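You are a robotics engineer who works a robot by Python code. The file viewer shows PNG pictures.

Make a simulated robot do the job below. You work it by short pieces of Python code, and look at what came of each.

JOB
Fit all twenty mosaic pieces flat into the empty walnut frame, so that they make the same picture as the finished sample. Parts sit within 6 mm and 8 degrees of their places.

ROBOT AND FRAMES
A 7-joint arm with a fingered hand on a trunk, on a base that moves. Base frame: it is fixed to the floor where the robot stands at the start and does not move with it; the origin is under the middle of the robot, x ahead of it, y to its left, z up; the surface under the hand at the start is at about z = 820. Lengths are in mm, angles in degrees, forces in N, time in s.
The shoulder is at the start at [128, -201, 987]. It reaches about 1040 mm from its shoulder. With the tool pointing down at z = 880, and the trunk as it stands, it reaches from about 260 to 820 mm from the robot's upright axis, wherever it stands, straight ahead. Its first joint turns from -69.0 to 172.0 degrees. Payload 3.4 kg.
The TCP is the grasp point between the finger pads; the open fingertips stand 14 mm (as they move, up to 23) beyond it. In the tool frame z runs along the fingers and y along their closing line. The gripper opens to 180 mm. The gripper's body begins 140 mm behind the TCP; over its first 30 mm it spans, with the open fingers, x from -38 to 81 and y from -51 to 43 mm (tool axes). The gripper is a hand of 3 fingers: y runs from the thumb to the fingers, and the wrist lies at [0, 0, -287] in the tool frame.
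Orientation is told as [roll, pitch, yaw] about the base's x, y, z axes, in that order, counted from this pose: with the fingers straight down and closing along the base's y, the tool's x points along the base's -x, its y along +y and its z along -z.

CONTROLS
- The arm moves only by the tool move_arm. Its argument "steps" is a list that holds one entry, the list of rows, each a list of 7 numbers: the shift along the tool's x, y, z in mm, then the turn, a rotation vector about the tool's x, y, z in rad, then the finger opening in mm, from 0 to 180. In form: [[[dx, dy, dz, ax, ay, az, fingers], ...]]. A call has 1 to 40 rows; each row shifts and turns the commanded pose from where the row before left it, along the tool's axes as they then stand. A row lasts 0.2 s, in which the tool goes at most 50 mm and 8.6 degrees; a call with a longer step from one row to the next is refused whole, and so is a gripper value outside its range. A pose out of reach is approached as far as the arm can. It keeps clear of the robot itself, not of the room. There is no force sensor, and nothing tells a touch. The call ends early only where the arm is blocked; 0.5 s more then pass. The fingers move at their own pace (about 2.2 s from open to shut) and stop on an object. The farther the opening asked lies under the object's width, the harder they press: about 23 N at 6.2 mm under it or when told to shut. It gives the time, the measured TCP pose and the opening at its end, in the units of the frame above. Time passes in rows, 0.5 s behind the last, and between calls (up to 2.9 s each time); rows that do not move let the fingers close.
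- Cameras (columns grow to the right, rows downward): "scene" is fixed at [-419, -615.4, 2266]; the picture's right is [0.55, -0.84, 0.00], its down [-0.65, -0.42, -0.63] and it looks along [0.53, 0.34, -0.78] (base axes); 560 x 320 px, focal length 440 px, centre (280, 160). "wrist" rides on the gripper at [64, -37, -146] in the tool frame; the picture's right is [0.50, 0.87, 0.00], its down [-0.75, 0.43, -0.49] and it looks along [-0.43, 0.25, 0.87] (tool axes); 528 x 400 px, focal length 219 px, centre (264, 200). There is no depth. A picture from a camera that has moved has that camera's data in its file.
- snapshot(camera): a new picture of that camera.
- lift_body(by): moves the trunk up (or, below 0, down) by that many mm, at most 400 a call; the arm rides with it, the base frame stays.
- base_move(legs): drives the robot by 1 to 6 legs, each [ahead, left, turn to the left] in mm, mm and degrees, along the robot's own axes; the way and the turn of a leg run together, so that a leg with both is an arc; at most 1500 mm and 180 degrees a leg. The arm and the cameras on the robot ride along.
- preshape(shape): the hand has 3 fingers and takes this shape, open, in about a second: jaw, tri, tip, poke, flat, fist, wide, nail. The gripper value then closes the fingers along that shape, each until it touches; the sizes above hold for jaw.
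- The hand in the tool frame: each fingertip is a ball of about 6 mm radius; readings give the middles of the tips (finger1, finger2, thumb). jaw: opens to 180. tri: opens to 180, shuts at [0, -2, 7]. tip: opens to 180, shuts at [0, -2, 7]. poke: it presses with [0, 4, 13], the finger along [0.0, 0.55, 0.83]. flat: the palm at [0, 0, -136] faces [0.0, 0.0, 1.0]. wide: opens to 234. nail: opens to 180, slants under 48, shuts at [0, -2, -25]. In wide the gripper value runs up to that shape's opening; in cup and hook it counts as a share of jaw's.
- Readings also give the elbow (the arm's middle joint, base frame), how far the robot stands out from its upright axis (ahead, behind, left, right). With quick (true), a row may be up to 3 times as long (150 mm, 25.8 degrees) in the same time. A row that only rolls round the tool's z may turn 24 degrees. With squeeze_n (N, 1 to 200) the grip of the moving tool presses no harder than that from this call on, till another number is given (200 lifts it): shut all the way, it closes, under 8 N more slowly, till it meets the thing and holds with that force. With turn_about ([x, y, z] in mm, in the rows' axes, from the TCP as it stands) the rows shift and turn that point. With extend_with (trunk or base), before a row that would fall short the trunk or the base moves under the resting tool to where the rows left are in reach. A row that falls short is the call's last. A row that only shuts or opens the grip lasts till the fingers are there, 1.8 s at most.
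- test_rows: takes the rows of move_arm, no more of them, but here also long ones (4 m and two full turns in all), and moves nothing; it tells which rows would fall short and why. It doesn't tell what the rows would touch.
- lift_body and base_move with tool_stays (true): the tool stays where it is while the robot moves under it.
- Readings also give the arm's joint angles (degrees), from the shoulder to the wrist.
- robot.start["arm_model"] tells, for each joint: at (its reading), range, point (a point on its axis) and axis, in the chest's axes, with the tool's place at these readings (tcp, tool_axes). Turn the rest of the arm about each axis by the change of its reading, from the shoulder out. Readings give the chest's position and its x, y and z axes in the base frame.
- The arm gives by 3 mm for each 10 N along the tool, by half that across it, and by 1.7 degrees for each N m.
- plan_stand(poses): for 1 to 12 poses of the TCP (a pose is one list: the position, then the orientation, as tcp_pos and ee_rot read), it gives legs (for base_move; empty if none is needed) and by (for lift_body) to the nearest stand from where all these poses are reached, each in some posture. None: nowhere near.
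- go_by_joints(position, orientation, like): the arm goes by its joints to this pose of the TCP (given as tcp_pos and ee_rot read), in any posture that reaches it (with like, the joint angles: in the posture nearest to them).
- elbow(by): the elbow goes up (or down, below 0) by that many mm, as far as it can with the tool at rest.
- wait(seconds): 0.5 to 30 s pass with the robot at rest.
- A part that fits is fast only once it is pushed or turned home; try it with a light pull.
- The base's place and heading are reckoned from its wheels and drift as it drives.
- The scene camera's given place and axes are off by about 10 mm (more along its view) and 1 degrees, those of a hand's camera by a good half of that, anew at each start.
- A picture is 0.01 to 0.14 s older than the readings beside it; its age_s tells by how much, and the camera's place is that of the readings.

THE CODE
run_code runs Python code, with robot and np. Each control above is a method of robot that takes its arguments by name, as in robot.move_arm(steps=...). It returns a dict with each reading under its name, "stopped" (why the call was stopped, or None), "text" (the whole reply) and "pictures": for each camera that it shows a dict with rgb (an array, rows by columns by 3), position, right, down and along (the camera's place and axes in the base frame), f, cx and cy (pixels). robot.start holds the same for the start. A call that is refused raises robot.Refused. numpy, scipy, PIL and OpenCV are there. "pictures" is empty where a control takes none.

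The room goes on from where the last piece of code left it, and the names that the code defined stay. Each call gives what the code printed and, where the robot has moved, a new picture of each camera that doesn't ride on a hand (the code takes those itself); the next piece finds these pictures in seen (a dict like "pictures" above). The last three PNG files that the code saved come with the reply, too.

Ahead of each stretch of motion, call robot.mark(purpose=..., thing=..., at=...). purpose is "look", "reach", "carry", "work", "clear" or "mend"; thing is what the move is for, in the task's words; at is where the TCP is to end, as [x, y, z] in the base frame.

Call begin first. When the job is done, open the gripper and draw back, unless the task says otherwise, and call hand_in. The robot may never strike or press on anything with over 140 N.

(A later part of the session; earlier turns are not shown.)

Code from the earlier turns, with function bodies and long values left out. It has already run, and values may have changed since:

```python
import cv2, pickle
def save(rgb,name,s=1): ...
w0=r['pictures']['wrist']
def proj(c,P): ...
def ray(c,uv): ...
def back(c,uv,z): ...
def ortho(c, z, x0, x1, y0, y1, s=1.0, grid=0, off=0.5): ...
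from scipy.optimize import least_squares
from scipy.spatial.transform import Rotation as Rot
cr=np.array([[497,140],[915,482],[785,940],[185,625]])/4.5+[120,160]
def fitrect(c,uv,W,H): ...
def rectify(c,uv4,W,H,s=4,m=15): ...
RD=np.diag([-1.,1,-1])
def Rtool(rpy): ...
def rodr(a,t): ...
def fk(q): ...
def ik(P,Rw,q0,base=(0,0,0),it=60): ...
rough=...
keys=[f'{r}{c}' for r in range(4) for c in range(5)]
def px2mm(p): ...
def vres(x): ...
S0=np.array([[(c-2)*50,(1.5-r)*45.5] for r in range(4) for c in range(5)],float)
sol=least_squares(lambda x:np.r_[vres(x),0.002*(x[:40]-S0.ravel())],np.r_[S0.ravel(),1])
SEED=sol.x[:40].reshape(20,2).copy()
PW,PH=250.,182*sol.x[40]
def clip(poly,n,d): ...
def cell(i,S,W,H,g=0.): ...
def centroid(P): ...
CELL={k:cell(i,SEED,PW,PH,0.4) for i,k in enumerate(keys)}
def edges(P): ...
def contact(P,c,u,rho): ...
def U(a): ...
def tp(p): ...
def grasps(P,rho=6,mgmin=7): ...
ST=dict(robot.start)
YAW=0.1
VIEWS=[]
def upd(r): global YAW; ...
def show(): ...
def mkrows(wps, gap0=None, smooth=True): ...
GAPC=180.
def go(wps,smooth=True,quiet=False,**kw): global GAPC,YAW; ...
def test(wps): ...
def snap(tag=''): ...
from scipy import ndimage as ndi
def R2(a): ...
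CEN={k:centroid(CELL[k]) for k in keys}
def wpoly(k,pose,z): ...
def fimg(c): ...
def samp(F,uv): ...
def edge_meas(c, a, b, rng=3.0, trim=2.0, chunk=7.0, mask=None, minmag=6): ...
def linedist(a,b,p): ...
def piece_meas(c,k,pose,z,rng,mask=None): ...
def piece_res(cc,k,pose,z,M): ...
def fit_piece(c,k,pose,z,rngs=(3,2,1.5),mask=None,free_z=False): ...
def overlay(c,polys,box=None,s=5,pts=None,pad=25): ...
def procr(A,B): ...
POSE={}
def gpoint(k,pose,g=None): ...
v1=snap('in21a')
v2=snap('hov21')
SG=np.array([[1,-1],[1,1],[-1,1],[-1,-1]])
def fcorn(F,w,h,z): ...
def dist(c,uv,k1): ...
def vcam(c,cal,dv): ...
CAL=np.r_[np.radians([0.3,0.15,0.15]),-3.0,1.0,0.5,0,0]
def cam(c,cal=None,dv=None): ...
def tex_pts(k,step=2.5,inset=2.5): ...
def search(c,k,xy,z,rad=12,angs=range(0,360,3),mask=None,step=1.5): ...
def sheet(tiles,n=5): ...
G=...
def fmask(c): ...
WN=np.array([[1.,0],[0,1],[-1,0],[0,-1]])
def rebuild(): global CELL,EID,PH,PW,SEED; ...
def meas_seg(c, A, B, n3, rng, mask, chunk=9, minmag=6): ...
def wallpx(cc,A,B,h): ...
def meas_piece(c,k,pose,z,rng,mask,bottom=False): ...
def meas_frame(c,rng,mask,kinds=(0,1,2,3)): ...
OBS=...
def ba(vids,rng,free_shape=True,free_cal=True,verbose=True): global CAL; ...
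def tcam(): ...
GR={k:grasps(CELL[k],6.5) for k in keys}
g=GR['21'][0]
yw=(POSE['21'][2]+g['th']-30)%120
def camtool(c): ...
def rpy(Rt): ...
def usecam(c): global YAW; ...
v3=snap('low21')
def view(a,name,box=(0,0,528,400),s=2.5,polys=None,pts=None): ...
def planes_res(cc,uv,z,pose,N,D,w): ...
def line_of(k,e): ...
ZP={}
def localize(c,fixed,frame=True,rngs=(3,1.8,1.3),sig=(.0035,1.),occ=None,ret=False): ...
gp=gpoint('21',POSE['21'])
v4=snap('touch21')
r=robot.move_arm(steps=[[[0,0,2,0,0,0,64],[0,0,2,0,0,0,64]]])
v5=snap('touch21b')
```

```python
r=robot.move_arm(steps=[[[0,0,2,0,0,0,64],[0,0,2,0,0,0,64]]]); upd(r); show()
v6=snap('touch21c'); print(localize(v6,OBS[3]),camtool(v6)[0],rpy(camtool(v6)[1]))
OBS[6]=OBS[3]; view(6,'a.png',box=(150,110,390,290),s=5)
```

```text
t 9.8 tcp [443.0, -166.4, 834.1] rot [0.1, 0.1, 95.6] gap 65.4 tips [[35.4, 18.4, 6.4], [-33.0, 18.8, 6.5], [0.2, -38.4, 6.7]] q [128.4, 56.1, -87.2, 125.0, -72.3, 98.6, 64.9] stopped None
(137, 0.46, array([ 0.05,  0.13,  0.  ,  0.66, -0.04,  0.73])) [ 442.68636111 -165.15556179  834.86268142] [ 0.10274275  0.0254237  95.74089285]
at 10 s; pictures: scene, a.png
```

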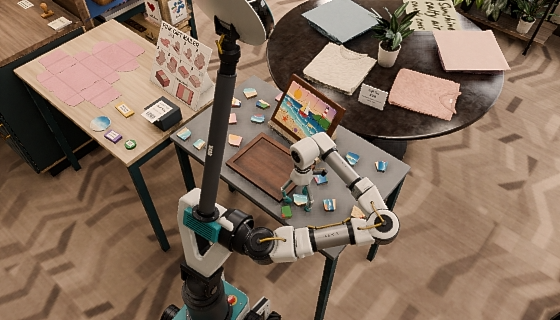

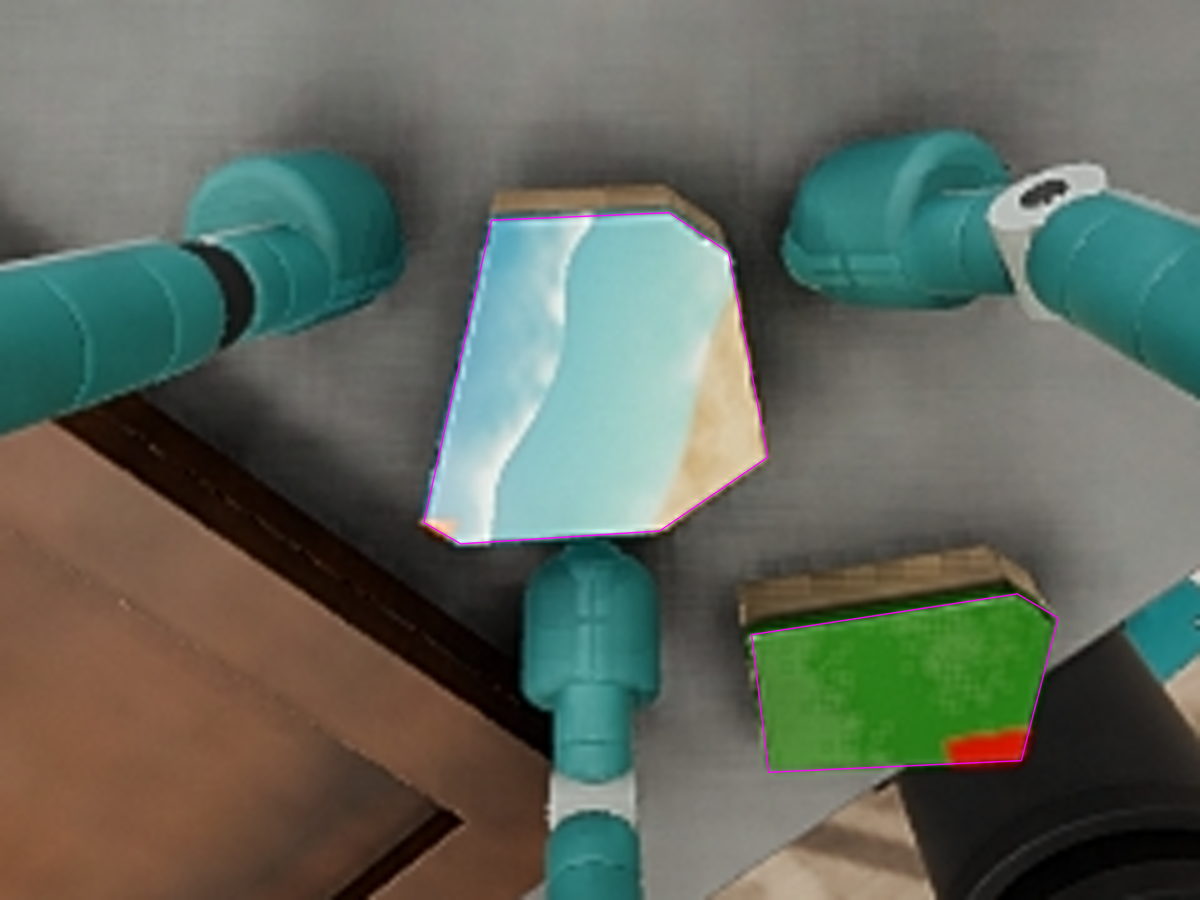

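```python
def nudge(d,yaw=0.,gap=None,n=1,**kw):
    global GAPC
    Rt=Rtool(ST['ee_rot']); v=Rt.T@np.array(d,float)/n; gap=GAPC if gap is None else gap
    return [[*map(float,v),0.,0.,float(-np.radians(yaw)/n),float(gap)] for i in range(n)]
def run(rows,**kw):
    global GAPC
    r=robot.move_arm(steps=[rows],**kw); upd(r); GAPC=rows[-1][6]; show(); return r
run(nudge([-1.5,-0.3,7.7],n=2)+nudge([0,0,0],gap=0),squeeze_n=10)
v7=snap('grip21'); print(localize(v7,['14','24','10','30']),camtool(v7)[0],rpy(camtool(v7)[1]))
print(POSE['21'],fit_piece(v7,'21',POSE['21'],G['zp'],mask=fmask(v7),free_z=True))
OBS[7]=OBS[3]; view(7,'a.png',box=(190,120,350,270),s=7,pts=proj(tcam(),v7['tips']))
```

```text
t 11.4 tcp [441.9, -165.6, 836.3] rot [0.1, 0.1, 95.6] gap 42.6 tips [[24.2, 15.3, 7.5], [-23.5, 14.7, 6.9], [0.0, -25.8, 7.1]] q [128.7, 56.1, -86.9, 125.3, -71.8, 98.9, 65.2] stopped None
(117, 0.45, array([-0.08, -0.01,  0.01,  1.02,  0.37,  1.08])) [ 441.26632339 -165.19886522  837.48158123] [ 0.01909427  0.0927082  95.75363602]
[ 441.92971531 -166.74529187  305.71694567] (array([ 440.90374626, -166.76200652,  305.70068388]), np.float64(837.8021989497602), 0.1374317033842189, 13)
at 11 s; pictures: scene, a.png
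```

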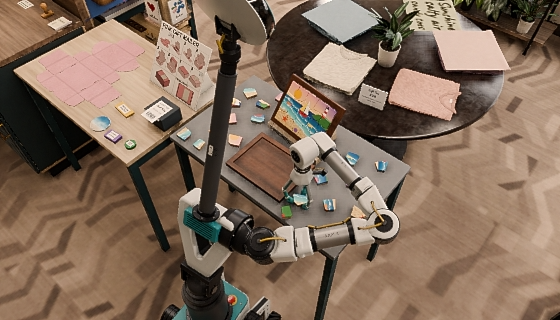

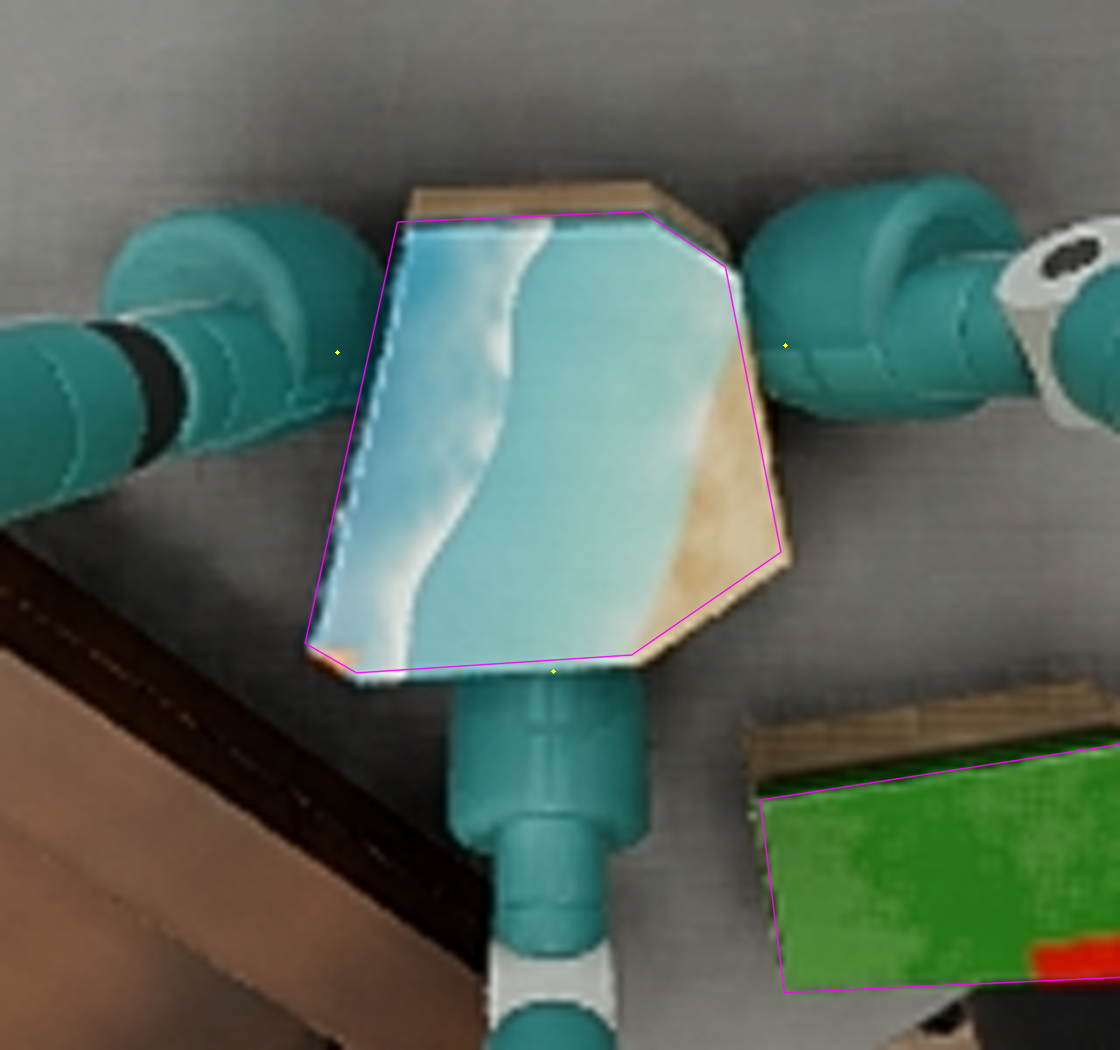

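```python
def hpoly(k,H,depth=0.):
    # H: x,y,z of the top face centre in the levelled tool frame (X=-x,Y=y,Z=-z), angle, two tilts
    P=np.c_[(CELL[k]-CEN[k])@R2(H[3]).T,np.full(len(CELL[k]),-depth)]
    return (P@Rot.from_rotvec(np.radians([H[4],H[5],0])).as_matrix().T+H[:3])
def lcam(c):
    t=tcam(); return dict(position=RD@t['position'],right=RD@t['right'],down=RD@t['down'],along=RD@t['along'],f=218.9*(1+CAL[6]),cx=264,cy=200,rgb=c['rgb'])
def held_mask(c):
    m=np.zeros((400,528),np.uint8); return m>0
def fit_held(c,k,H0,rngs=(3,1.8,1.3),sz=1.0,st=1.0):
    lc=lcam(c); H=np.array(H0,float); prior=H.copy()
    for rng in rngs:
        uv=proj(lc,hpoly(k,H)); n=len(uv); M=np.array([(j,*p) for j in range(n) for p,g,s in edge_meas(c,uv[j],uv[(j+1)%n],rng,chunk=6,minmag=8)]); j=M[:,0].astype(int)
        def f(h):
            uv=proj(lc,hpoly(k,h)); r=(-linedist(uv[j],uv[(j+1)%n],M[:,1:3])-G['bias'])/0.2
            return np.r_[np.sign(r)*np.sqrt(4*np.log1p(r*r/4)),(h[2]-prior[2])/sz,(h[4:]-prior[4:])/st]
        s=least_squares(f,H); H=s.x
    c['hpts']=M[:,1:3]
    return H,len(M),float(np.median(abs(s.fun[:-3]))*0.2)
def to_hand(c,pose,z):
    P,Rt=camtool(c); L=Rt@RD; return np.r_[L.T@(np.r_[pose[:2],z]-P),pose[2]-rpy(Rt)[2],0,0]
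def held_world(c,k,H,depth=0.):
    P,Rt=camtool(c); return hpoly(k,H,depth)@(Rt@RD).T+P
def held_pose(c,k,H):
    W=held_world(c,k,H,7.); return procr(CELL[k]-CEN[k],W[:,:2])+0, W[:,2].mean()+7
HH,n,e=fit_held(v7,'21',to_hand(v7,POSE['21'],G['zp']),sz=2); print(HH,n,e,held_pose(v7,'21',HH))
uv=proj(lcam(v7),hpoly('21',HH)); print('sign check',linedist(uv[0],uv[1],uv.mean(0)))
def f2w(p): return np.r_[R2(G['F'][2])@np.array(p[:2])+G['F'][:2],G['F'][2]+(p[2] if len(p)>2 else 0)]
def w2f(p): return np.r_[R2(-G['F'][2])@(np.array(p[:2])-G['F'][:2]),(p[2]-G['F'][2]+180)%360-180]
def tcp_for(tw,H,yaw_near):
    y=tw[2]-H[3]; y+=360*round((yaw_near-y)/360); return tw[:2]-R2(y)@H[:2],y
tw=f2w(CEN['21']*[0.997,1.008]); tp_,ty=tcp_for(tw,HH,YAW); print(tw,tp_,ty)
usecam(v7); P=ST['tcp_pos']; zpl=G['zf']+13.7-HH[2]; print(zpl)
robot.mark(purpose='carry',thing='mosaic piece (teal sea, row 3 column 2)',at=[float(tp_[0]),float(tp_[1]),float(zpl)])
go([(P[0],P[1],872,YAW,0,14),(P[0]+8,P[1]+30,890,YAW-5,0,30),(tp_[0]-8,tp_[1]-30,890,ty+3,0,40),(*tp_,875,ty,0,22),(*tp_,zpl+8,ty,0,10)])
v8=snap('over21'); print(localize(v8,[],rngs=(4,2,1.3)),camtool(v8)[0],rpy(camtool(v8)[1]))
H2,n,e=fit_held(v8,'21',HH); print(H2,n,e,held_pose(v8,'21',H2))
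view(8,'a.png',polys=[held_world(v8,'21',H2)],pts=v8['pts'])
```

```text
[ -1.44622531   0.74026218  -0.25232444 209.593258    -0.33465477  -0.37647187] 34 0.09814857400606505 (array([ 440.7095743 , -166.67409427,  -54.65227196]), np.float64(837.2369883087858))
sign check 34.91199577029475
[501.03625558  84.86762119 -97.58341475] [502.49999618  85.57261706] 52.82332724887527
846.6759127180924
rows 14 err [ 1.6 -1.8 -1.3] -0.0
t 14.9 tcp [504.1, 83.8, 853.4] rot [0.1, -0.1, 52.8] gap 42.5 tips [[24.5, 13.6, 7.1], [-22.6, 13.8, 6.7], [0.0, -25.8, 7.1]] q [136.0, 15.1, -95.0, 97.3, -66.9, 88.7, 118.1] stopped None
(91, 0.25, array([-0.07, -0.07, -0.12,  0.37, -1.06,  0.61])) [502.83095552  84.03149216 854.38198836] [-0.21381763 -0.27338124 52.89326298]
[ -1.52006857   0.74891703  -0.46454098 209.72244565  -0.16880243  -0.60577987] 34 0.0901087264641926 (array([501.42133472,  83.32919827, -97.38265302]), np.float64(853.9196798692279))
at 15 s; pictures: scene, a.png
```

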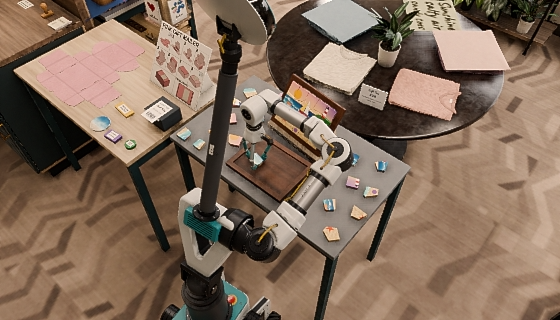

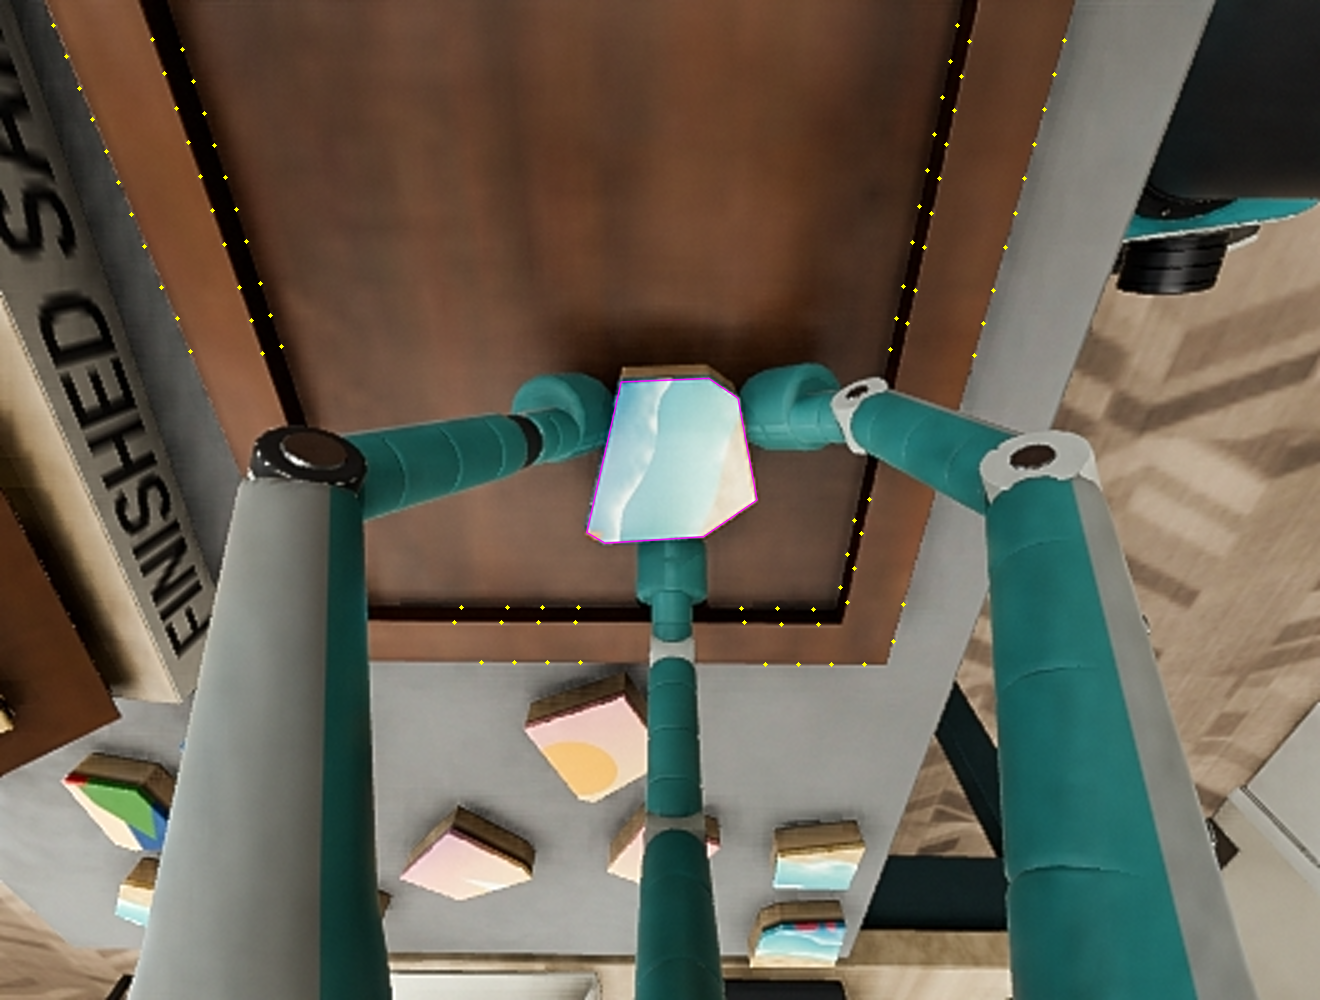

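```python
for k,xy in (('20',(440,360)),('34',(455,455)),('00',(545,345))):
    b,alt=search(v8,k,xy,G['zp'],18,mask=fmask(v8)); POSE[k]=b[1:4].copy(); print(k,b.round(2),alt.round(2))
sfit=fitrect(cam(w0),cr,PW-1.6,PH-1.6); G['SP']=sfit.x.copy(); print(sfit.x,sfit.cost)
def s2w(Q,sp=None):
    sp=G['SP'] if sp is None else sp; return np.c_[Q,np.zeros(len(Q))]@Rot.from_rotvec(sp[:3]).as_matrix().T+sp[3:]
def ridge_meas(c,a,b,rng,mask,trim=2.5,chunk=8):
    L=np.linalg.norm(b-a)
    if L<2*trim+3: return []
    t=(b-a)/L; n=np.array([t[1],-t[0]]); F=fimg(c); out=[]
    nc=max(1,int(round((L-2*trim)/chunk))); bs=np.linspace(trim,L-trim,nc+1); o=np.arange(-rng-2,rng+2.01,0.25)
    for i in range(nc):
        s=np.linspace(bs[i],bs[i+1],15); uv=a+s[:,None,None]*t+o[None,:,None]*n
        if uv[...,0].min()<1 or uv[...,1].min()<1 or uv[...,0].max()>527 or uv[...,1].max()>399: continue
        if mask[uv[...,1].astype(int),uv[...,0].astype(int)].any(): continue
        pr=samp(F,uv).mean(0).max(1); g=ndi.gaussian_filter1d(pr,2.2,order=2,mode='nearest')*16; j=g[8:-8].argmax()+8
        if j in(8,len(o)-9) or g[j]<10: continue
        d=0.5*(g[j-1]-g[j+1])/(g[j-1]-2*g[j]+g[j+1]); out.append(a+s.mean()*t+(o[j]+0.25*d)*n)
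    return out
def meas_sample(c,rng):
    cc=cam(c); m=fmask(c); out=[]
    for i,k in enumerate(keys):
        P=cell(i,G['S'],*G['P'],0.); t,n,L,d=edges(P)
        for j in range(len(P)):
            N=np.vstack([(SEED-SEED[i])/np.maximum(np.linalg.norm(SEED-SEED[i],axis=1),1e-9)[:,None],WN]); e=int(np.linalg.norm(N-n[j],axis=1).argmin())
            if e<i: continue
            Q=P[[j,(j+1)%len(P)]]-(n[j]*G['g'] if e>=20 else 0); W=s2w(Q)
            if ((W-cc['position'])@cc['along']).min()<40: continue
            a,b=proj(cc,W); w=abs(linedist(a,b,proj(cc,s2w(Q.mean(0)[None]+n[j]))[0]))
            pts=ridge_meas(c,a,b,rng,m) if e<20 else [p for p,g,s in edge_meas(c,a,b,rng,chunk=12,mask=m,minmag=15)]
            out+=[(i,e,*p,w) for p in pts]
    return out
SAMPV={0,1}
def ba(vids,rng,verbose=True):
    global CAL
    inst=sorted({k for v in vids for k in OBS[v]}); MP=[];MF=[];MS=[]
    for a,v in enumerate(vids):
        c=VIEWS[v]; m=fmask(c)|c.get('occ',False)
        for k in OBS[v]: MP+=[(a,inst.index(k),keys.index(k[:2]),*r,len(k)>2) for r in meas_piece(c,k[:2],POSE[k],G['zp']+(G['zf']-G['zt'])*(len(k)>2),rng,m,len(k)==2)]
        if not c.get('noframe'): MF+=[(a,*r) for r in meas_frame(c,rng,m|c.get('focc',False))]
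        if v in SAMPV: MS+=[(a,*r) for r in meas_sample(c,rng)]
    MP=np.array(MP);MF=np.array(MF);MS=np.array(MS); names=['F','fi','fo','zr','zf','zt','zp','g','bias','S','P','SP']
    x0=np.r_[CAL[:7],np.concatenate([np.ravel(G[n]) for n in names]),np.concatenate([VIEWS[v].get('dv',np.zeros(6)) for v in vids]),np.concatenate([POSE[k] for k in inst])]
    def unpack(x):
        g={};i=7
        for n in names:
            sz=np.size(G[n]); g[n]=x[i:i+sz].reshape(np.shape(G[n])) if np.ndim(G[n]) else x[i]; i+=sz
        return np.r_[x[:7],0],g,x[i:i+6*len(vids)].reshape(-1,6),x[i+6*len(vids):].reshape(-1,3)
    CE=np.array([CEN[k] for k in keys]); cam(VIEWS[vids[0]]); [cam(VIEWS[v]) for v in vids]; RR=np.array([VIEWS[v]['R'] for v in vids]); PP=np.array([VIEWS[v]['position'] for v in vids])
    def f(x,parts=False):
        cal,g,dv,ps=unpack(x); RdR=Rot.from_rotvec(dv[:,:3]).as_matrix()@RR; CQ=RdR@Rot.from_rotvec(cal[:3]).as_matrix(); CPo=PP+RdR@cal[3:6]+dv[:,3:]; ff=218.9*(1+cal[6])
        def rays(a,uv): return np.einsum('nij,nj->ni',CQ[a],np.c_[(uv-[264,200])/ff,np.ones(len(uv))])
        def bp(a,uv,z):
            d=rays(a,uv); return (CPo[a]+d*((z-CPo[a,2])/d[:,2])[:,None])[:,:2]
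        def loc(X,p):
            d=X-p[...,:2]; an=np.radians(p[...,2]); return np.stack([np.cos(an)*d[:,0]+np.sin(an)*d[:,1],-np.sin(an)*d[:,0]+np.cos(an)*d[:,1]],1)
        S=g['S']
        def lines(ci,e):
            ee=np.minimum(e,19); N=S[ee]-S[ci]; N=N/np.maximum(np.linalg.norm(N,axis=1),1e-9)[:,None]; D=((S[ee]+S[ci])/2*N).sum(1); w=e>=20
            N[w]=WN[e[w]-20]; D[w]=g['P'][(e[w]-20)%2]/2; return N,D
        a,ii,ci,e,bt=MP[:,:5].astype(int).T; Q=loc(bp(a,MP[:,5:7],np.where(bt,g['zt'],g['zp'])+MP[:,8]*(g['zf']-g['zt'])),ps[ii])+CE[ci]; N,D=lines(ci,e)
        r1=(((Q*N).sum(1)-D+g['g'])*MP[:,7]-g['bias']*(1-bt))/np.where(bt,0.6,0.2)
        a,j,kd=MF[:,:3].astype(int).T; Q=loc(bp(a,MF[:,3:5],np.array([g['zr'],g['zf'],g['zr'],g['zt']])[kd]),g['F'])
        r2=((Q*WN[j]).sum(1)-np.where(kd<2,g['fi'][j%2],g['fo'][j%2])/2)*MF[:,5]/np.array([.3,.4,.3,.5])[kd]
        a,ci,e=MS[:,:3].astype(int).T; Rs=Rot.from_rotvec(g['SP'][:3]).as_matrix(); d=rays(a,MS[:,3:5])@Rs; o=(CPo[a]-g['SP'][3:])@Rs; Q=(o-d*(o[:,2]/d[:,2])[:,None])[:,:2]; N,D=lines(ci,e)
        r3=((Q*N).sum(1)-D+g['g']*(e>=20))*MS[:,5]/np.where(e>=20,0.4,0.2)
        pr=np.r_[(cal[:3]-np.radians([0.2,0.1,0.1]))/np.radians([.6,.4,.3]),cal[3:6]/3.5,cal[6]/0.002,(dv/[.0025,.0025,.0025,.8,.8,.8]).ravel(),(g['S']-S0).ravel()/30,g['bias']/0.3,(g['g']-0.4)/1,(g['fo'][0]-g['fi'][0]-g['fo'][1]+g['fi'][1])/5,(g['zt']-822.5)/0.7]
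        if parts: return r1,r2,r3,pr
        rob=lambda r: np.sign(r)*np.sqrt(4*np.log1p(r*r/4))
        return np.r_[rob(r1),rob(r2),rob(r3),pr]
    s=least_squares(f,x0,x_scale='jac',max_nfev=20); cal,g,dv,ps=unpack(s.x); CAL=cal; G.update(g)
    for a,v in enumerate(vids): VIEWS[v]['dv']=dv[a].copy()
    for i,k in enumerate(inst): POSE[k]=ps[i].copy()
    rebuild(); r1,r2,r3,pr=f(s.x,True)
    if verbose:
        sd=np.sqrt(np.abs(np.diag(np.linalg.pinv(s.jac.T@s.jac)))); _,gs,_,_=unpack(sd)
        print('n',len(r1),len(r2),len(r3),'med',[np.median(abs(r)).round(2) for r in(r1,r2,r3)],'cal',np.degrees(CAL[:3]).round(2),CAL[3:7].round(3),'sd',np.degrees(sd[:3]).round(2),sd[3:6].round(2))
        print({n:(np.round(G[n],2).tolist(),np.round(gs[n],2).tolist()) for n in names if n not in('S','SP')})
    return MP,MF,MS
OBS[8]=['01','02','20','34','13']; OBS[1]=['21','23','24','14','04','10','22','20','02','12','33']
BAV=[0,1,2,3,5,8]
for rng in (2.5,2,1.5): MP,MF,MS=ba(BAV,rng,rng==1.5)
def sample_ov(a,name,s=4):
    c=VIEWS[a]; save(overlay(c,[s2w(CELL[k]) for k in keys if ((s2w(CELL[k])-cam(c)['position'])@cam(c)['along']).min()>40][:0]+[s2w(SG*G['P']/2)],s=s,pts=MS[MS[:,0]==BAV.index(a)][:,3:5]),name)
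sample_ov(0,'a.png'); view(8,'b.png')
```

```text
20 [  1.28 453.5  345.   348.     0.88   0.79] [  0.69 450.5  343.5   78.     0.62   0.14]
34 [  1.24 464.   438.5  174.     0.87   0.74] [  0.79 461.   437.   264.     0.72   0.15]
00 [  0.54 540.5  340.5  285.     0.13   0.83] [  0.52 539.   334.5   69.     0.33   0.37]
[  0.66706612  -0.88010787  -1.6673951  738.83935914  -2.02686534 960.71204236] 0.12138960646195622
n 541 362 120 med [np.float64(0.49), np.float64(0.26), np.float64(0.29)] cal [ 0.34 -0.24 -0.07] [-2.779  0.865 -0.064  0.   ] sd [0.07 0.11 0.18] [0.67 0.83 0.97]
{'F': ([521.73, 25.71, -97.49], [0.96, 0.9, 0.2]), 'fi': ([250.93, 185.44], [0.78, 0.58]), 'fo': ([293.27, 227.91], [0.88, 0.71]), 'zr': (841.18, 0.7), 'zf': (832.48, 0.7), 'zt': (822.5, 0.69), 'zp': (836.61, 0.69), 'g': (0.84, 0.09), 'bias': (0.16, 0.04), 'P': ([249.75, 184.49], [0.98, 0.72])}
at 15 s; pictures: a.png, b.png
```

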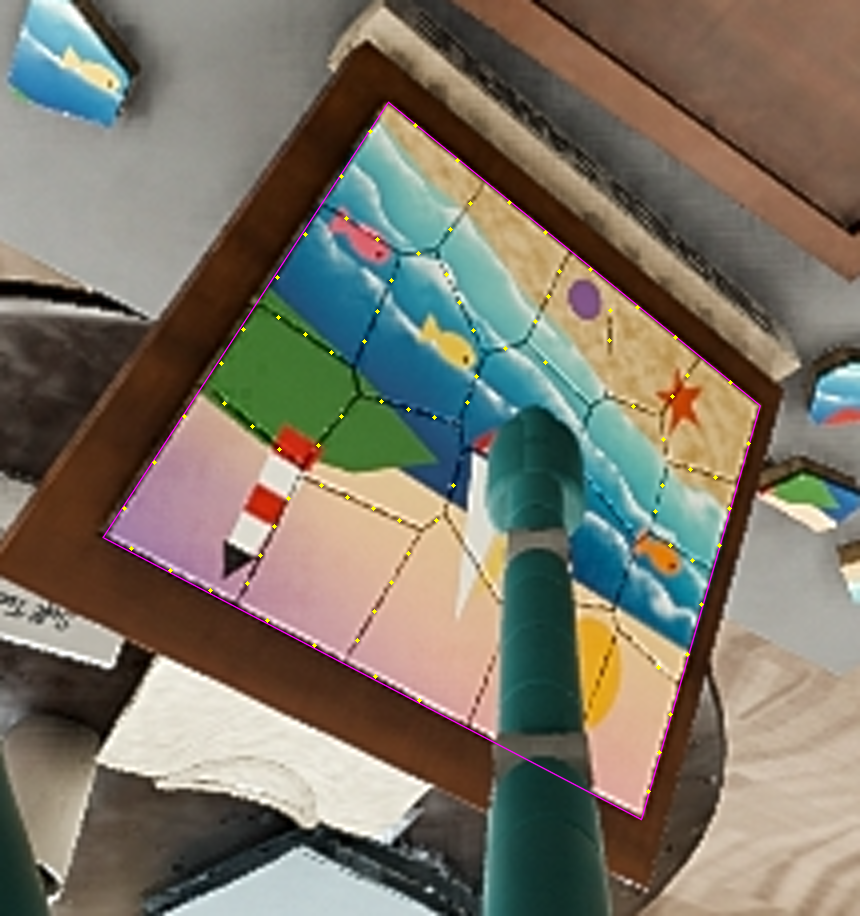

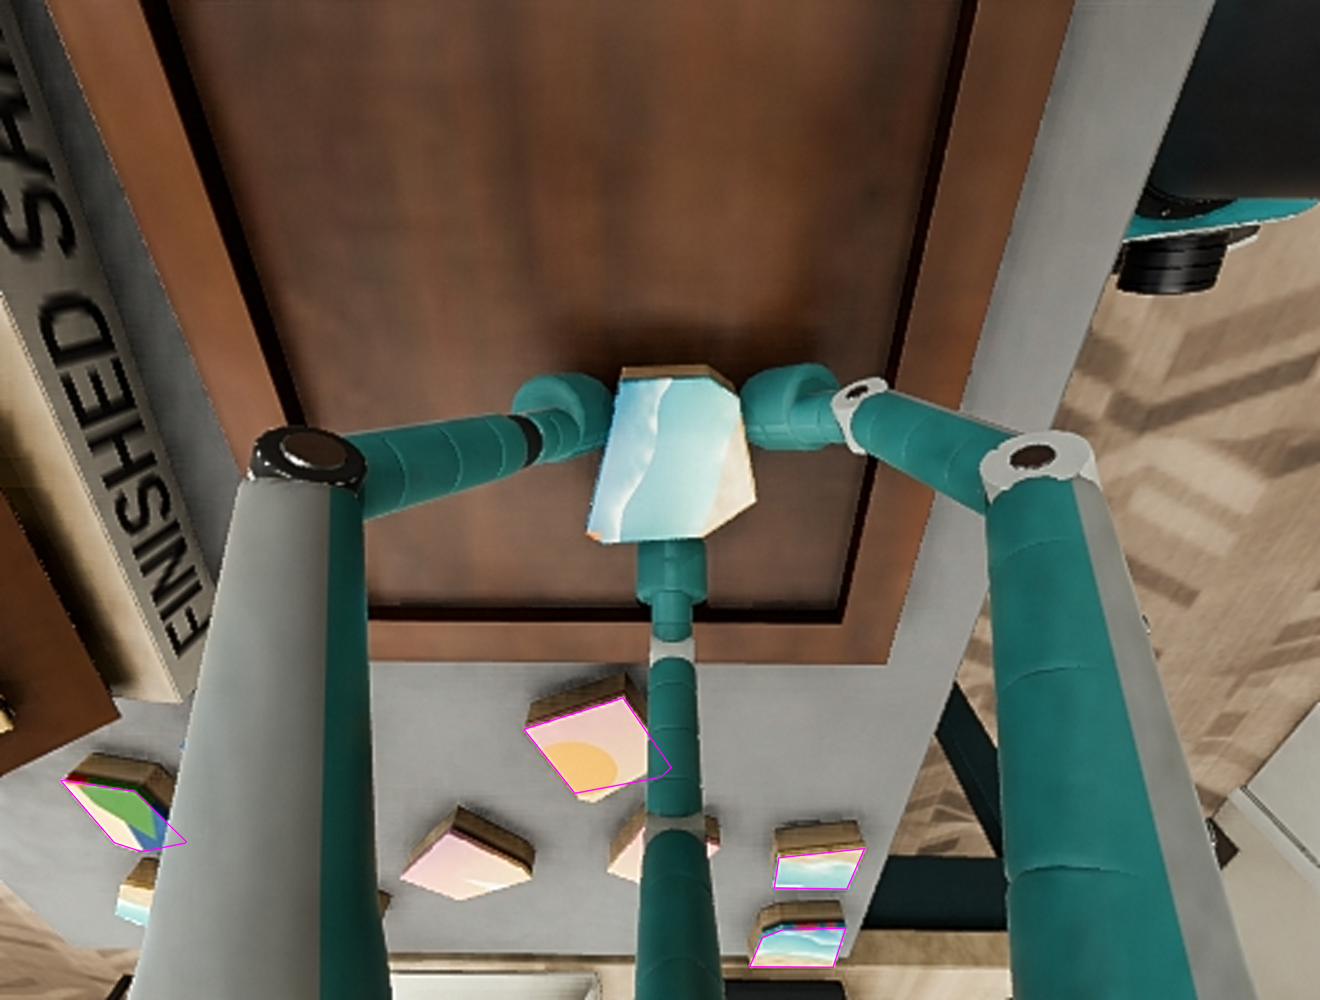

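```python
print({k:POSE[k].round(1).tolist() for k in POSE}); print(G['S'].round(1).tolist()); print(CELL['01'].round(1).tolist(),CELL['02'].round(1).tolist())
view(0,'a.png',box=(300,180,528,340),s=5); view(1,'b.png',box=(140,280,350,370),s=6)
```

```text
{'21': [441.8, -166.7, 305.3], '04': [627.4, -301.9, 105.8], '10': [485.0, -274.0, 216.9], '14': [366.6, -151.1, 45.9], '23': [739.5, -244.2, 264.3], '24': [574.6, -186.1, 228.7], '30': [376.8, -342.4, 40.4], '32': [625.2, -383.9, 18.3], '01': [564.3, 233.9, 197.2], '02': [321277848777457.7, -315998836878074.7, 470819016800433.8], '22': [715.9, 220.7, 286.6], '13': [804.2, 255.0, 257.3], '12': [752.2, 372.0, 286.7], '33': [837.3, 349.6, 330.6], '20': [451.7, 343.9, 349.2], '34': [462.9, 435.9, 173.1], '00': [540.5, 340.5, 285.0]}
[[-99.7, 63.7], [-40.5, 61.6], [4.8, 61.4], [46.7, 56.9], [107.6, 61.0], [-107.4, 14.9], [-46.7, 11.8], [-8.7, 9.3], [49.0, 33.4], [102.8, 23.6], [-105.4, -28.0], [-55.6, -23.8], [0.6, -21.0], [61.9, -15.6], [103.5, -10.7], [-96.7, -59.4], [-42.7, -75.5], [-4.6, -59.3], [37.1, -60.0], [107.4, -68.7]]
[[-18.8, 40.0], [-18.6, 91.4], [-68.2, 91.4], [-70.0, 40.8], [-26.3, 35.4]] [[23.2, 43.1], [28.3, 91.4], [-16.9, 91.4], [-17.1, 40.1], [15.9, 31.6]]
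at 15 s; pictures: a.png, b.png
```

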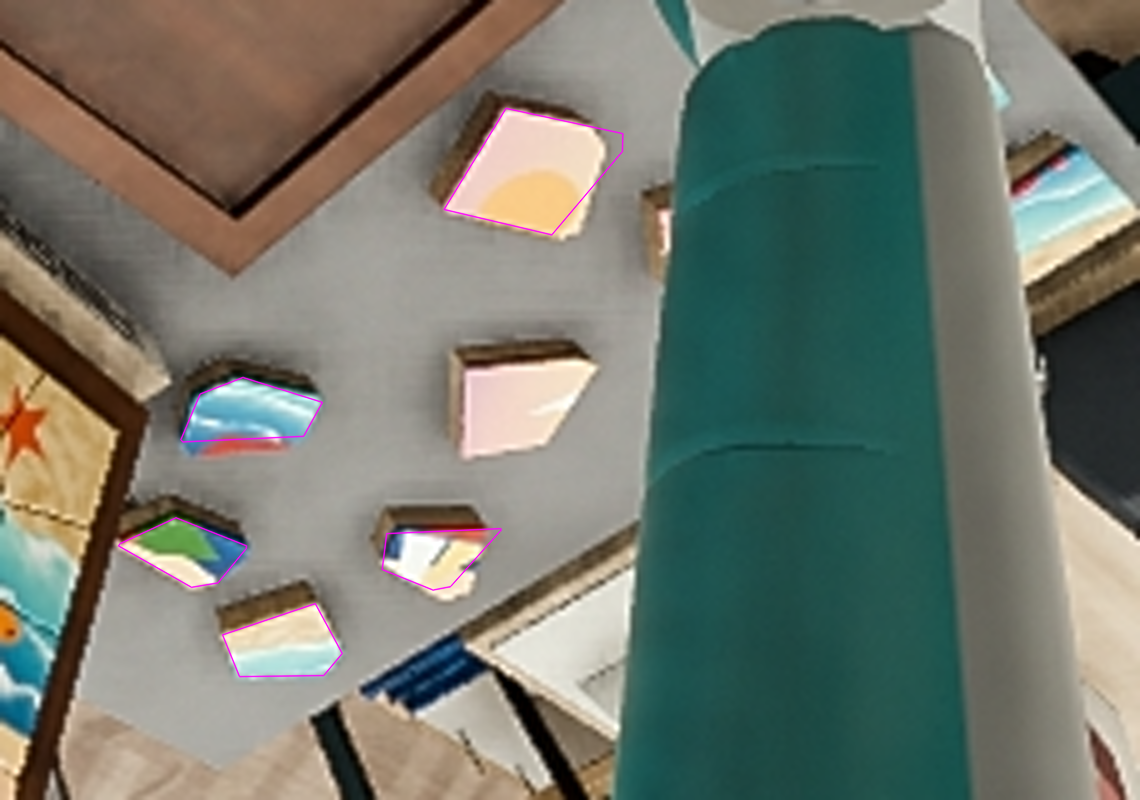

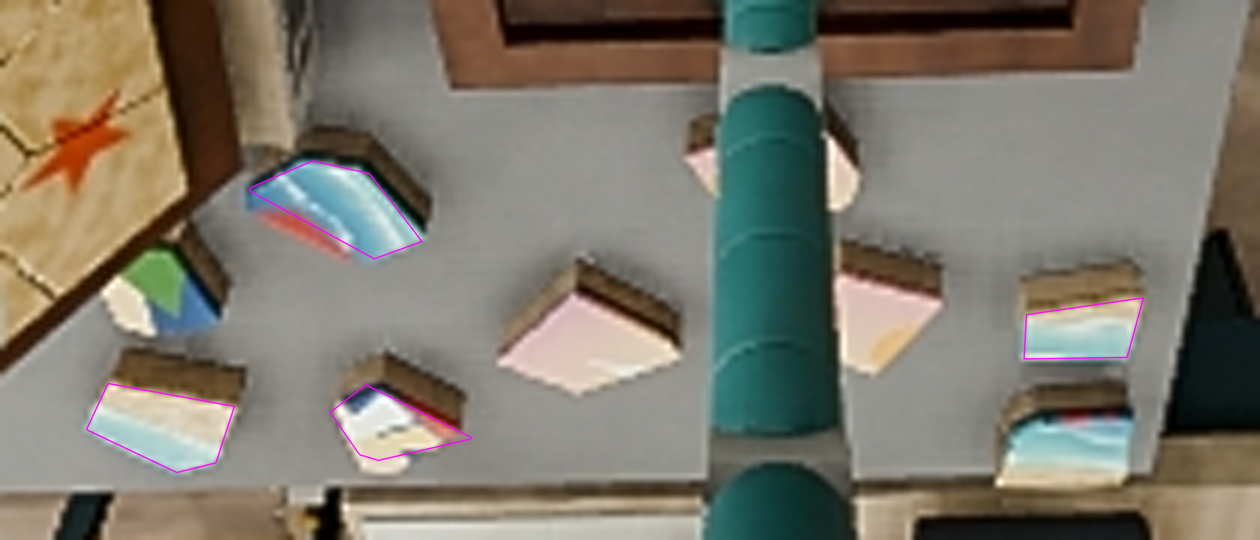

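```python
import inspect
SEED0=sol.x[:40].reshape(20,2).copy()
def ba(vids,rng,verbose=True):
    global CAL
    inst=sorted({k for v in vids for k in OBS[v]}); MP=[];MF=[];MS=[]
    for a,v in enumerate(vids):
        c=VIEWS[v]; m=fmask(c)|c.get('occ',False)
        for k in OBS[v]: MP+=[(a,inst.index(k),keys.index(k[:2]),*r,len(k)>2) for r in meas_piece(c,k[:2],POSE[k],G['zp']+(G['zf']-G['zt'])*(len(k)>2),rng,m,len(k)==2)]
        if not c.get('noframe'): MF+=[(a,*r) for r in meas_frame(c,rng,m|c.get('focc',False))]
        if v in SAMPV: MS+=[(a,*r) for r in meas_sample(c,rng)]
    MP=np.array(MP);MF=np.array(MF);MS=np.array(MS); names=['F','fi','fo','zr','zf','zt','zp','g','bias','S','P','SP']
    x0=np.r_[CAL[:7],np.concatenate([np.ravel(G[n]) for n in names]),np.concatenate([VIEWS[v].get('dv',np.zeros(6)) for v in vids]),np.concatenate([POSE[k] for k in inst])]
    def unpack(x):
        g={};i=7
        for n in names:
            sz=np.size(G[n]); g[n]=x[i:i+sz].reshape(np.shape(G[n])) if np.ndim(G[n]) else x[i]; i+=sz
        return np.r_[x[:7],0],g,x[i:i+6*len(vids)].reshape(-1,6),x[i+6*len(vids):].reshape(-1,3)
    ps0=unpack(x0)[3].copy()
    CE=np.array([CEN[k] for k in keys]); [cam(VIEWS[v]) for v in vids]; RR=np.array([VIEWS[v]['R'] for v in vids]); PP=np.array([VIEWS[v]['position'] for v in vids])
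    SG_=np.array([VIEWS[v].get('sig',[.0025,.0025,.0025,.8,.8,.8]) for v in vids])
    def f(x,parts=False):
        cal,g,dv,ps=unpack(x); RdR=Rot.from_rotvec(dv[:,:3]).as_matrix()@RR; CQ=RdR@Rot.from_rotvec(cal[:3]).as_matrix(); CPo=PP+RdR@cal[3:6]+dv[:,3:]; ff=218.9*(1+cal[6])
        def rays(a,uv): return np.einsum('nij,nj->ni',CQ[a],np.c_[(uv-[264,200])/ff,np.ones(len(uv))])
        def bp(a,uv,z):
            d=rays(a,uv); return (CPo[a]+d*((z-CPo[a,2])/d[:,2])[:,None])[:,:2]
        def loc(X,p):
            d=X-p[...,:2]; an=np.radians(p[...,2]); return np.stack([np.cos(an)*d[:,0]+np.sin(an)*d[:,1],-np.sin(an)*d[:,0]+np.cos(an)*d[:,1]],1)
        S=g['S']
        def lines(ci,e):
            ee=np.minimum(e,19); N=S[ee]-S[ci]; N=N/np.maximum(np.linalg.norm(N,axis=1),1e-9)[:,None]; D=((S[ee]+S[ci])/2*N).sum(1); w=e>=20
            N[w]=WN[e[w]-20]; D[w]=g['P'][(e[w]-20)%2]/2; return N,D
        a,ii,ci,e,bt=MP[:,:5].astype(int).T; Q=loc(bp(a,MP[:,5:7],np.where(bt,g['zt'],g['zp'])+MP[:,8]*(g['zf']-g['zt'])),ps[ii])+CE[ci]; N,D=lines(ci,e)
        r1=(((Q*N).sum(1)-D+g['g'])*MP[:,7]-g['bias']*(1-bt))/np.where(bt,0.6,0.2)
        a,j,kd=MF[:,:3].astype(int).T; Q=loc(bp(a,MF[:,3:5],np.array([g['zr'],g['zf'],g['zr'],g['zt']])[kd]),g['F'])
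        r2=((Q*WN[j]).sum(1)-np.where(kd<2,g['fi'][j%2],g['fo'][j%2])/2)*MF[:,5]/np.array([.3,.4,.3,.5])[kd]
        a,ci,e=MS[:,:3].astype(int).T; Rs=Rot.from_rotvec(g['SP'][:3]).as_matrix(); d=rays(a,MS[:,3:5])@Rs; o=(CPo[a]-g['SP'][3:])@Rs; Q=(o-d*(o[:,2]/d[:,2])[:,None])[:,:2]; N,D=lines(ci,e)
        r3=((Q*N).sum(1)-D+g['g']*(e>=20))*MS[:,5]/np.where(e>=20,0.4,0.2)
        pr=np.r_[(cal[:3]-np.radians([0.2,0.1,0.1]))/np.radians([.6,.4,.3]),cal[3:6]/3.5,cal[6]/0.002,(dv/SG_).ravel(),(g['S']-SEED0).ravel()/3,(ps-ps0).ravel()/4,g['bias']/0.3,(g['g']-0.4)/1,(g['fo'][0]-g['fi'][0]-g['fo'][1]+g['fi'][1])/5,(g['zt']-822.5)/0.7]
        if parts: return r1,r2,r3,pr
        rob=lambda r: np.sign(r)*np.sqrt(4*np.log1p(r*r/4))
        return np.r_[rob(r1),rob(r2),rob(r3),pr]
    # IRLS Gauss-Newton
    x=x0.copy()
    for it in range(5):
        r1,r2,r3,pr=f(x,True); r=np.r_[r1,r2,r3,pr]; nd=len(r)-len(pr); w=np.r_[1/np.sqrt(1+r[:nd]**2/(4*(1+8*0.3**it))),np.ones(len(pr))]
        if it in(0,2):
            J=np.empty((len(r),len(x)))
            for i in range(len(x)):
                h=1e-5; xx=x.copy(); xx[i]+=h; J[:,i]=(np.concatenate(f(xx,True))-r)/h
        Jw=J*w[:,None]; Hh=Jw.T@Jw; x=x-np.linalg.solve(Hh+1e-6*np.eye(len(x)),Jw.T@(r*w))
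    cal,g,dv,ps=unpack(x); CAL=cal; G.update(g)
    for a,v in enumerate(vids): VIEWS[v]['dv']=dv[a].copy()
    for i,k in enumerate(inst): POSE[k]=ps[i].copy()
    rebuild(); r1,r2,r3,pr=f(x,True)
    if verbose:
        sd=np.sqrt(np.abs(np.diag(np.linalg.inv(Hh+1e-6*np.eye(len(x)))))); _,gs,_,_=unpack(sd)
        print('n',len(r1),len(r2),len(r3),'med',[float(np.median(abs(r)).round(2)) for r in(r1,r2,r3)],'out',[int((abs(r)>3).sum()) for r in (r1,r2,r3)],'cal',np.degrees(CAL[:3]).round(2),CAL[3:7].round(3),'sd',np.degrees(sd[:3]).round(2),sd[3:6].round(2))
        print({n:(np.round(G[n],2).tolist(),np.round(gs[n],2).tolist()) for n in names if n not in('S','SP')},'max seed move',abs(G['S']-SEED0).max().round(1))
    return MP,MF,MS
G['S']=SEED0.copy(); rebuild()
for k in('01','02','22','13','12','33'):
    b,alt=search(w0,k,rough[k],G['zp'],21); POSE[k]=b[1:4].copy()
b,alt=search(v1,'00',(545,340),G['zp'],15,mask=fmask(v1)); print(b,alt); POSE['00']=b[1:4].copy()
for rng in (2.5,2,1.5,1.3): MP,MF,MS=ba(BAV,rng,rng<1.6)
view(0,'a.png',box=(300,180,528,340),s=5); view(8,'b.png',box=(0,250,400,400),s=3.2); sample_ov(0,'c.png')
```

```text
[  0.97457687 536.         325.         147.           0.57985061   0.78945252] [  0.55091617 537.5        325.         120.           0.22263997   0.65655241]
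n 553 362 122 med [0.47, 0.26, 0.36] out [11, 0, 0] cal [ 0.33 -0.23 -0.07] [-2.806  0.798 -0.321  0.   ] sd [0.07 0.08 0.12] [0.6  0.71 0.87]
{'F': ([521.78, 25.76, -97.48], [0.63, 0.63, 0.13]), 'fi': ([251.06, 185.59], [0.54, 0.4]), 'fo': ([293.48, 228.09], [0.58, 0.48]), 'zr': (841.18, 0.7), 'zf': (832.48, 0.7), 'zt': (822.47, 0.69), 'zp': (836.63, 0.69), 'g': (0.84, 0.08), 'bias': (0.2, 0.04), 'P': ([250.3, 184.71], [0.72, 0.56])} max seed move 3.5
n 556 362 121 med [0.46, 0.27, 0.35] out [12, 0, 0] cal [ 0.33 -0.23 -0.07] [-2.835  0.846 -0.339  0.   ] sd [0.07 0.08 0.12] [0.6  0.71 0.87]
{'F': ([521.82, 25.8, -97.48], [0.63, 0.63, 0.13]), 'fi': ([251.1, 185.63], [0.54, 0.4]), 'fo': ([293.51, 228.13], [0.58, 0.48]), 'zr': (841.2, 0.7), 'zf': (832.49, 0.7), 'zt': (822.47, 0.69), 'zp': (836.67, 0.69), 'g': (0.86, 0.08), 'bias': (0.2, 0.04), 'P': ([250.33, 184.77], [0.72, 0.56])} max seed move 3.5
at 15 s; pictures: a.png, b.png, c.png
```

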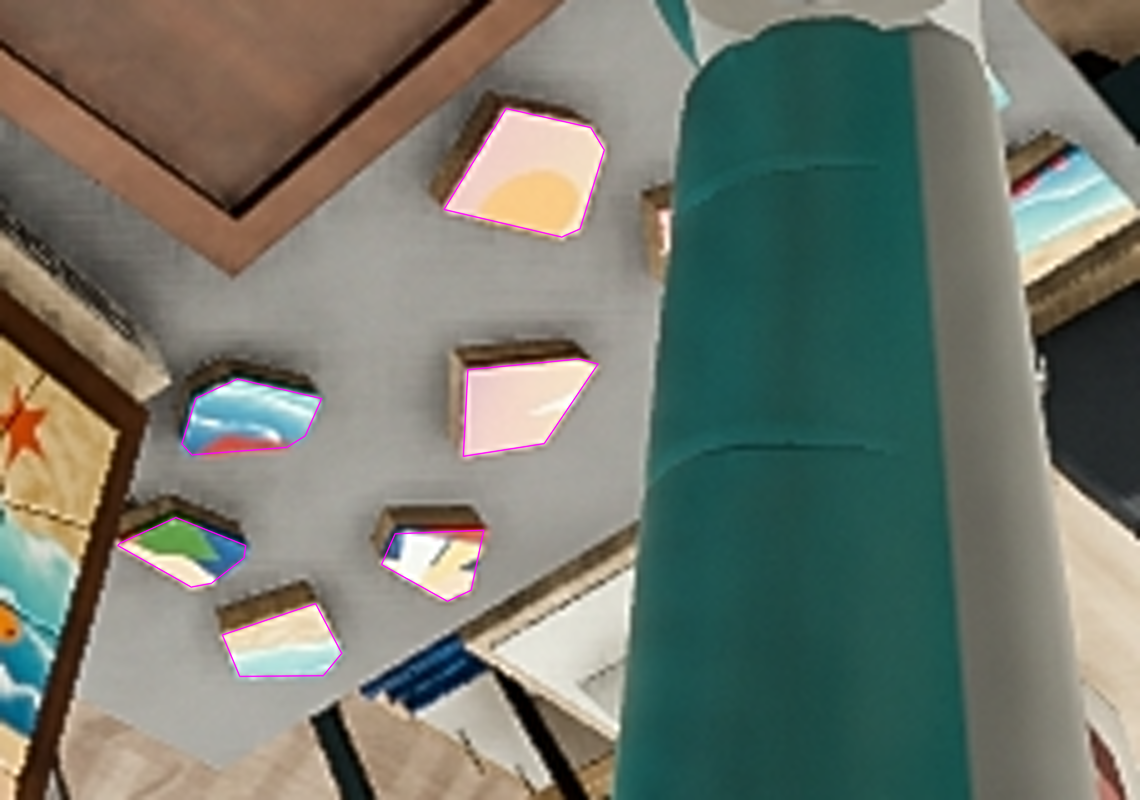

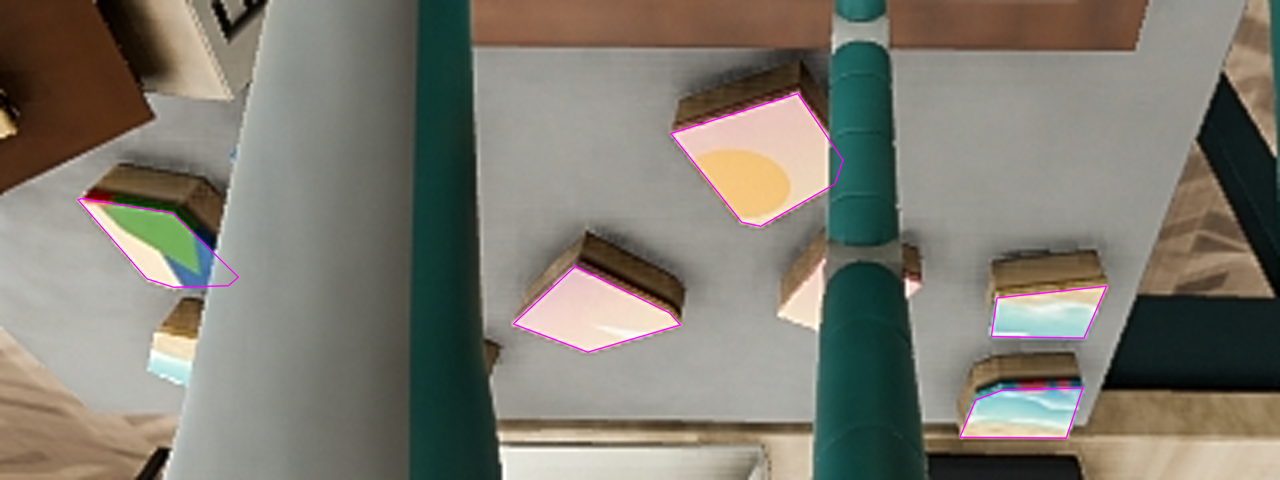

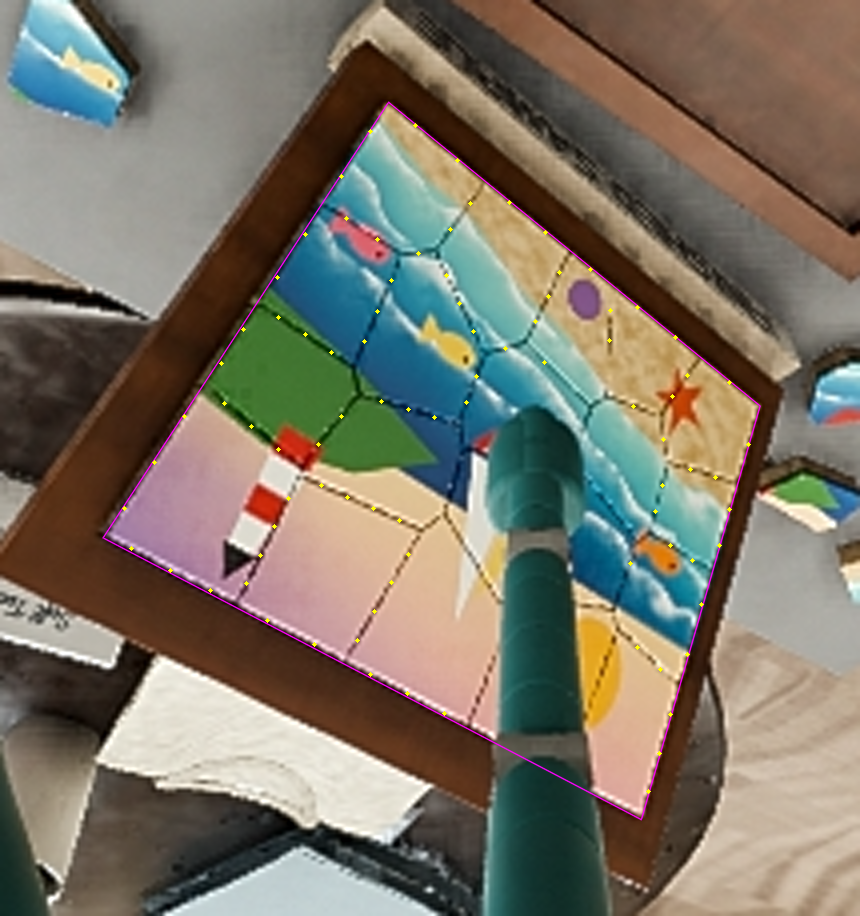

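```python
TH=G['zp']-G['zt']; LOG=[]
TGT={k:np.r_[CEN[k]*0.998,0.] for k in keys}
def measure_held(k,H,fixed=(),tag='',rngs=(3,1.8,1.3),occ=None):
    c=snap(tag); 
    if len(VIEWS)>1 and np.linalg.norm(VIEWS[-2]['position']-c['position'])<30: c['dv']=VIEWS[-2].get('dv',np.zeros(6))*0.5
    H,n,e=fit_held(c,k,H); m=np.zeros((400,528),np.uint8)
    lc=lcam(c); hull=cv2.convexHull(np.vstack([proj(lc,hpoly(k,H)),proj(lc,hpoly(k,H,TH))]).astype(np.int32)); cv2.fillConvexPoly(m,hull,1); c['occ']=cv2.dilate(m,np.ones((3,3),np.uint8))>0
    L=localize(c,fixed,occ=c['occ'],rngs=rngs); pose,zt=held_pose(c,k,H); P,Rt=camtool(c); err=w2f(pose)-TGT[k]
    print(tag,'loc',L,'H',H.round(2),n,round(e,2),'\n  tool',P.round(2),rpy(Rt).round(2),'err(frame)',err.round(2),'bottom over floor',round(zt-TH-G['zf'],1))
    return c,H,err,zt-TH-G['zf']
def corr(err,dz):
    return np.r_[-R2(G['F'][2])@err[:2],dz],-err[2]
localize(v8,[]); H2,n,e=fit_held(v8,'21',HH); pose,zt=held_pose(v8,'21',H2); err=w2f(pose)-TGT['21']; print(err,zt-TH-G['zf'],camtool(v8)[0])
d,dy=corr(err,-5); print(d,dy); q0=np.array(ST['joint angles'])
run(nudge(d,dy,n=2)); c,H2,err,hb=measure_held('21',H2,['01','02','20'],'low'); print(camtool(c)[0]-camtool(v8)[0])
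```

```text
[ 1.34491787  0.24760894 -0.18218426] 7.4821986398526406 [502.8002505   84.66840101 853.97941327]
[-0.07040131  1.36570785 -5.        ] 0.18218425862838217
t 15.6 tcp [501.9, 85.1, 848.1] rot [0.1, -0.2, 52.8] gap 42.5 tips [[25.2, 14.2, 7.1], [-22.6, 13.8, 6.7], [0.0, -25.8, 7.1]] q [135.6, 15.0, -95.2, 97.5, -67.3, 88.3, 118.3] stopped None
low loc (111, 0.27, array([ 0.  ,  0.01, -0.09,  0.04,  0.4 , -0.97])) H [ -1.84  -0.06   0.43 210.15  -0.05  -0.01] 34 0.09 
  tool [502.85  85.94 849.06] [-0.19 -0.23 52.92] err(frame) [0.65 0.37 0.54] bottom over floor 2.8
[ 0.04970913  1.27615401 -4.91981745]
at 16 s; pictures: scene
```

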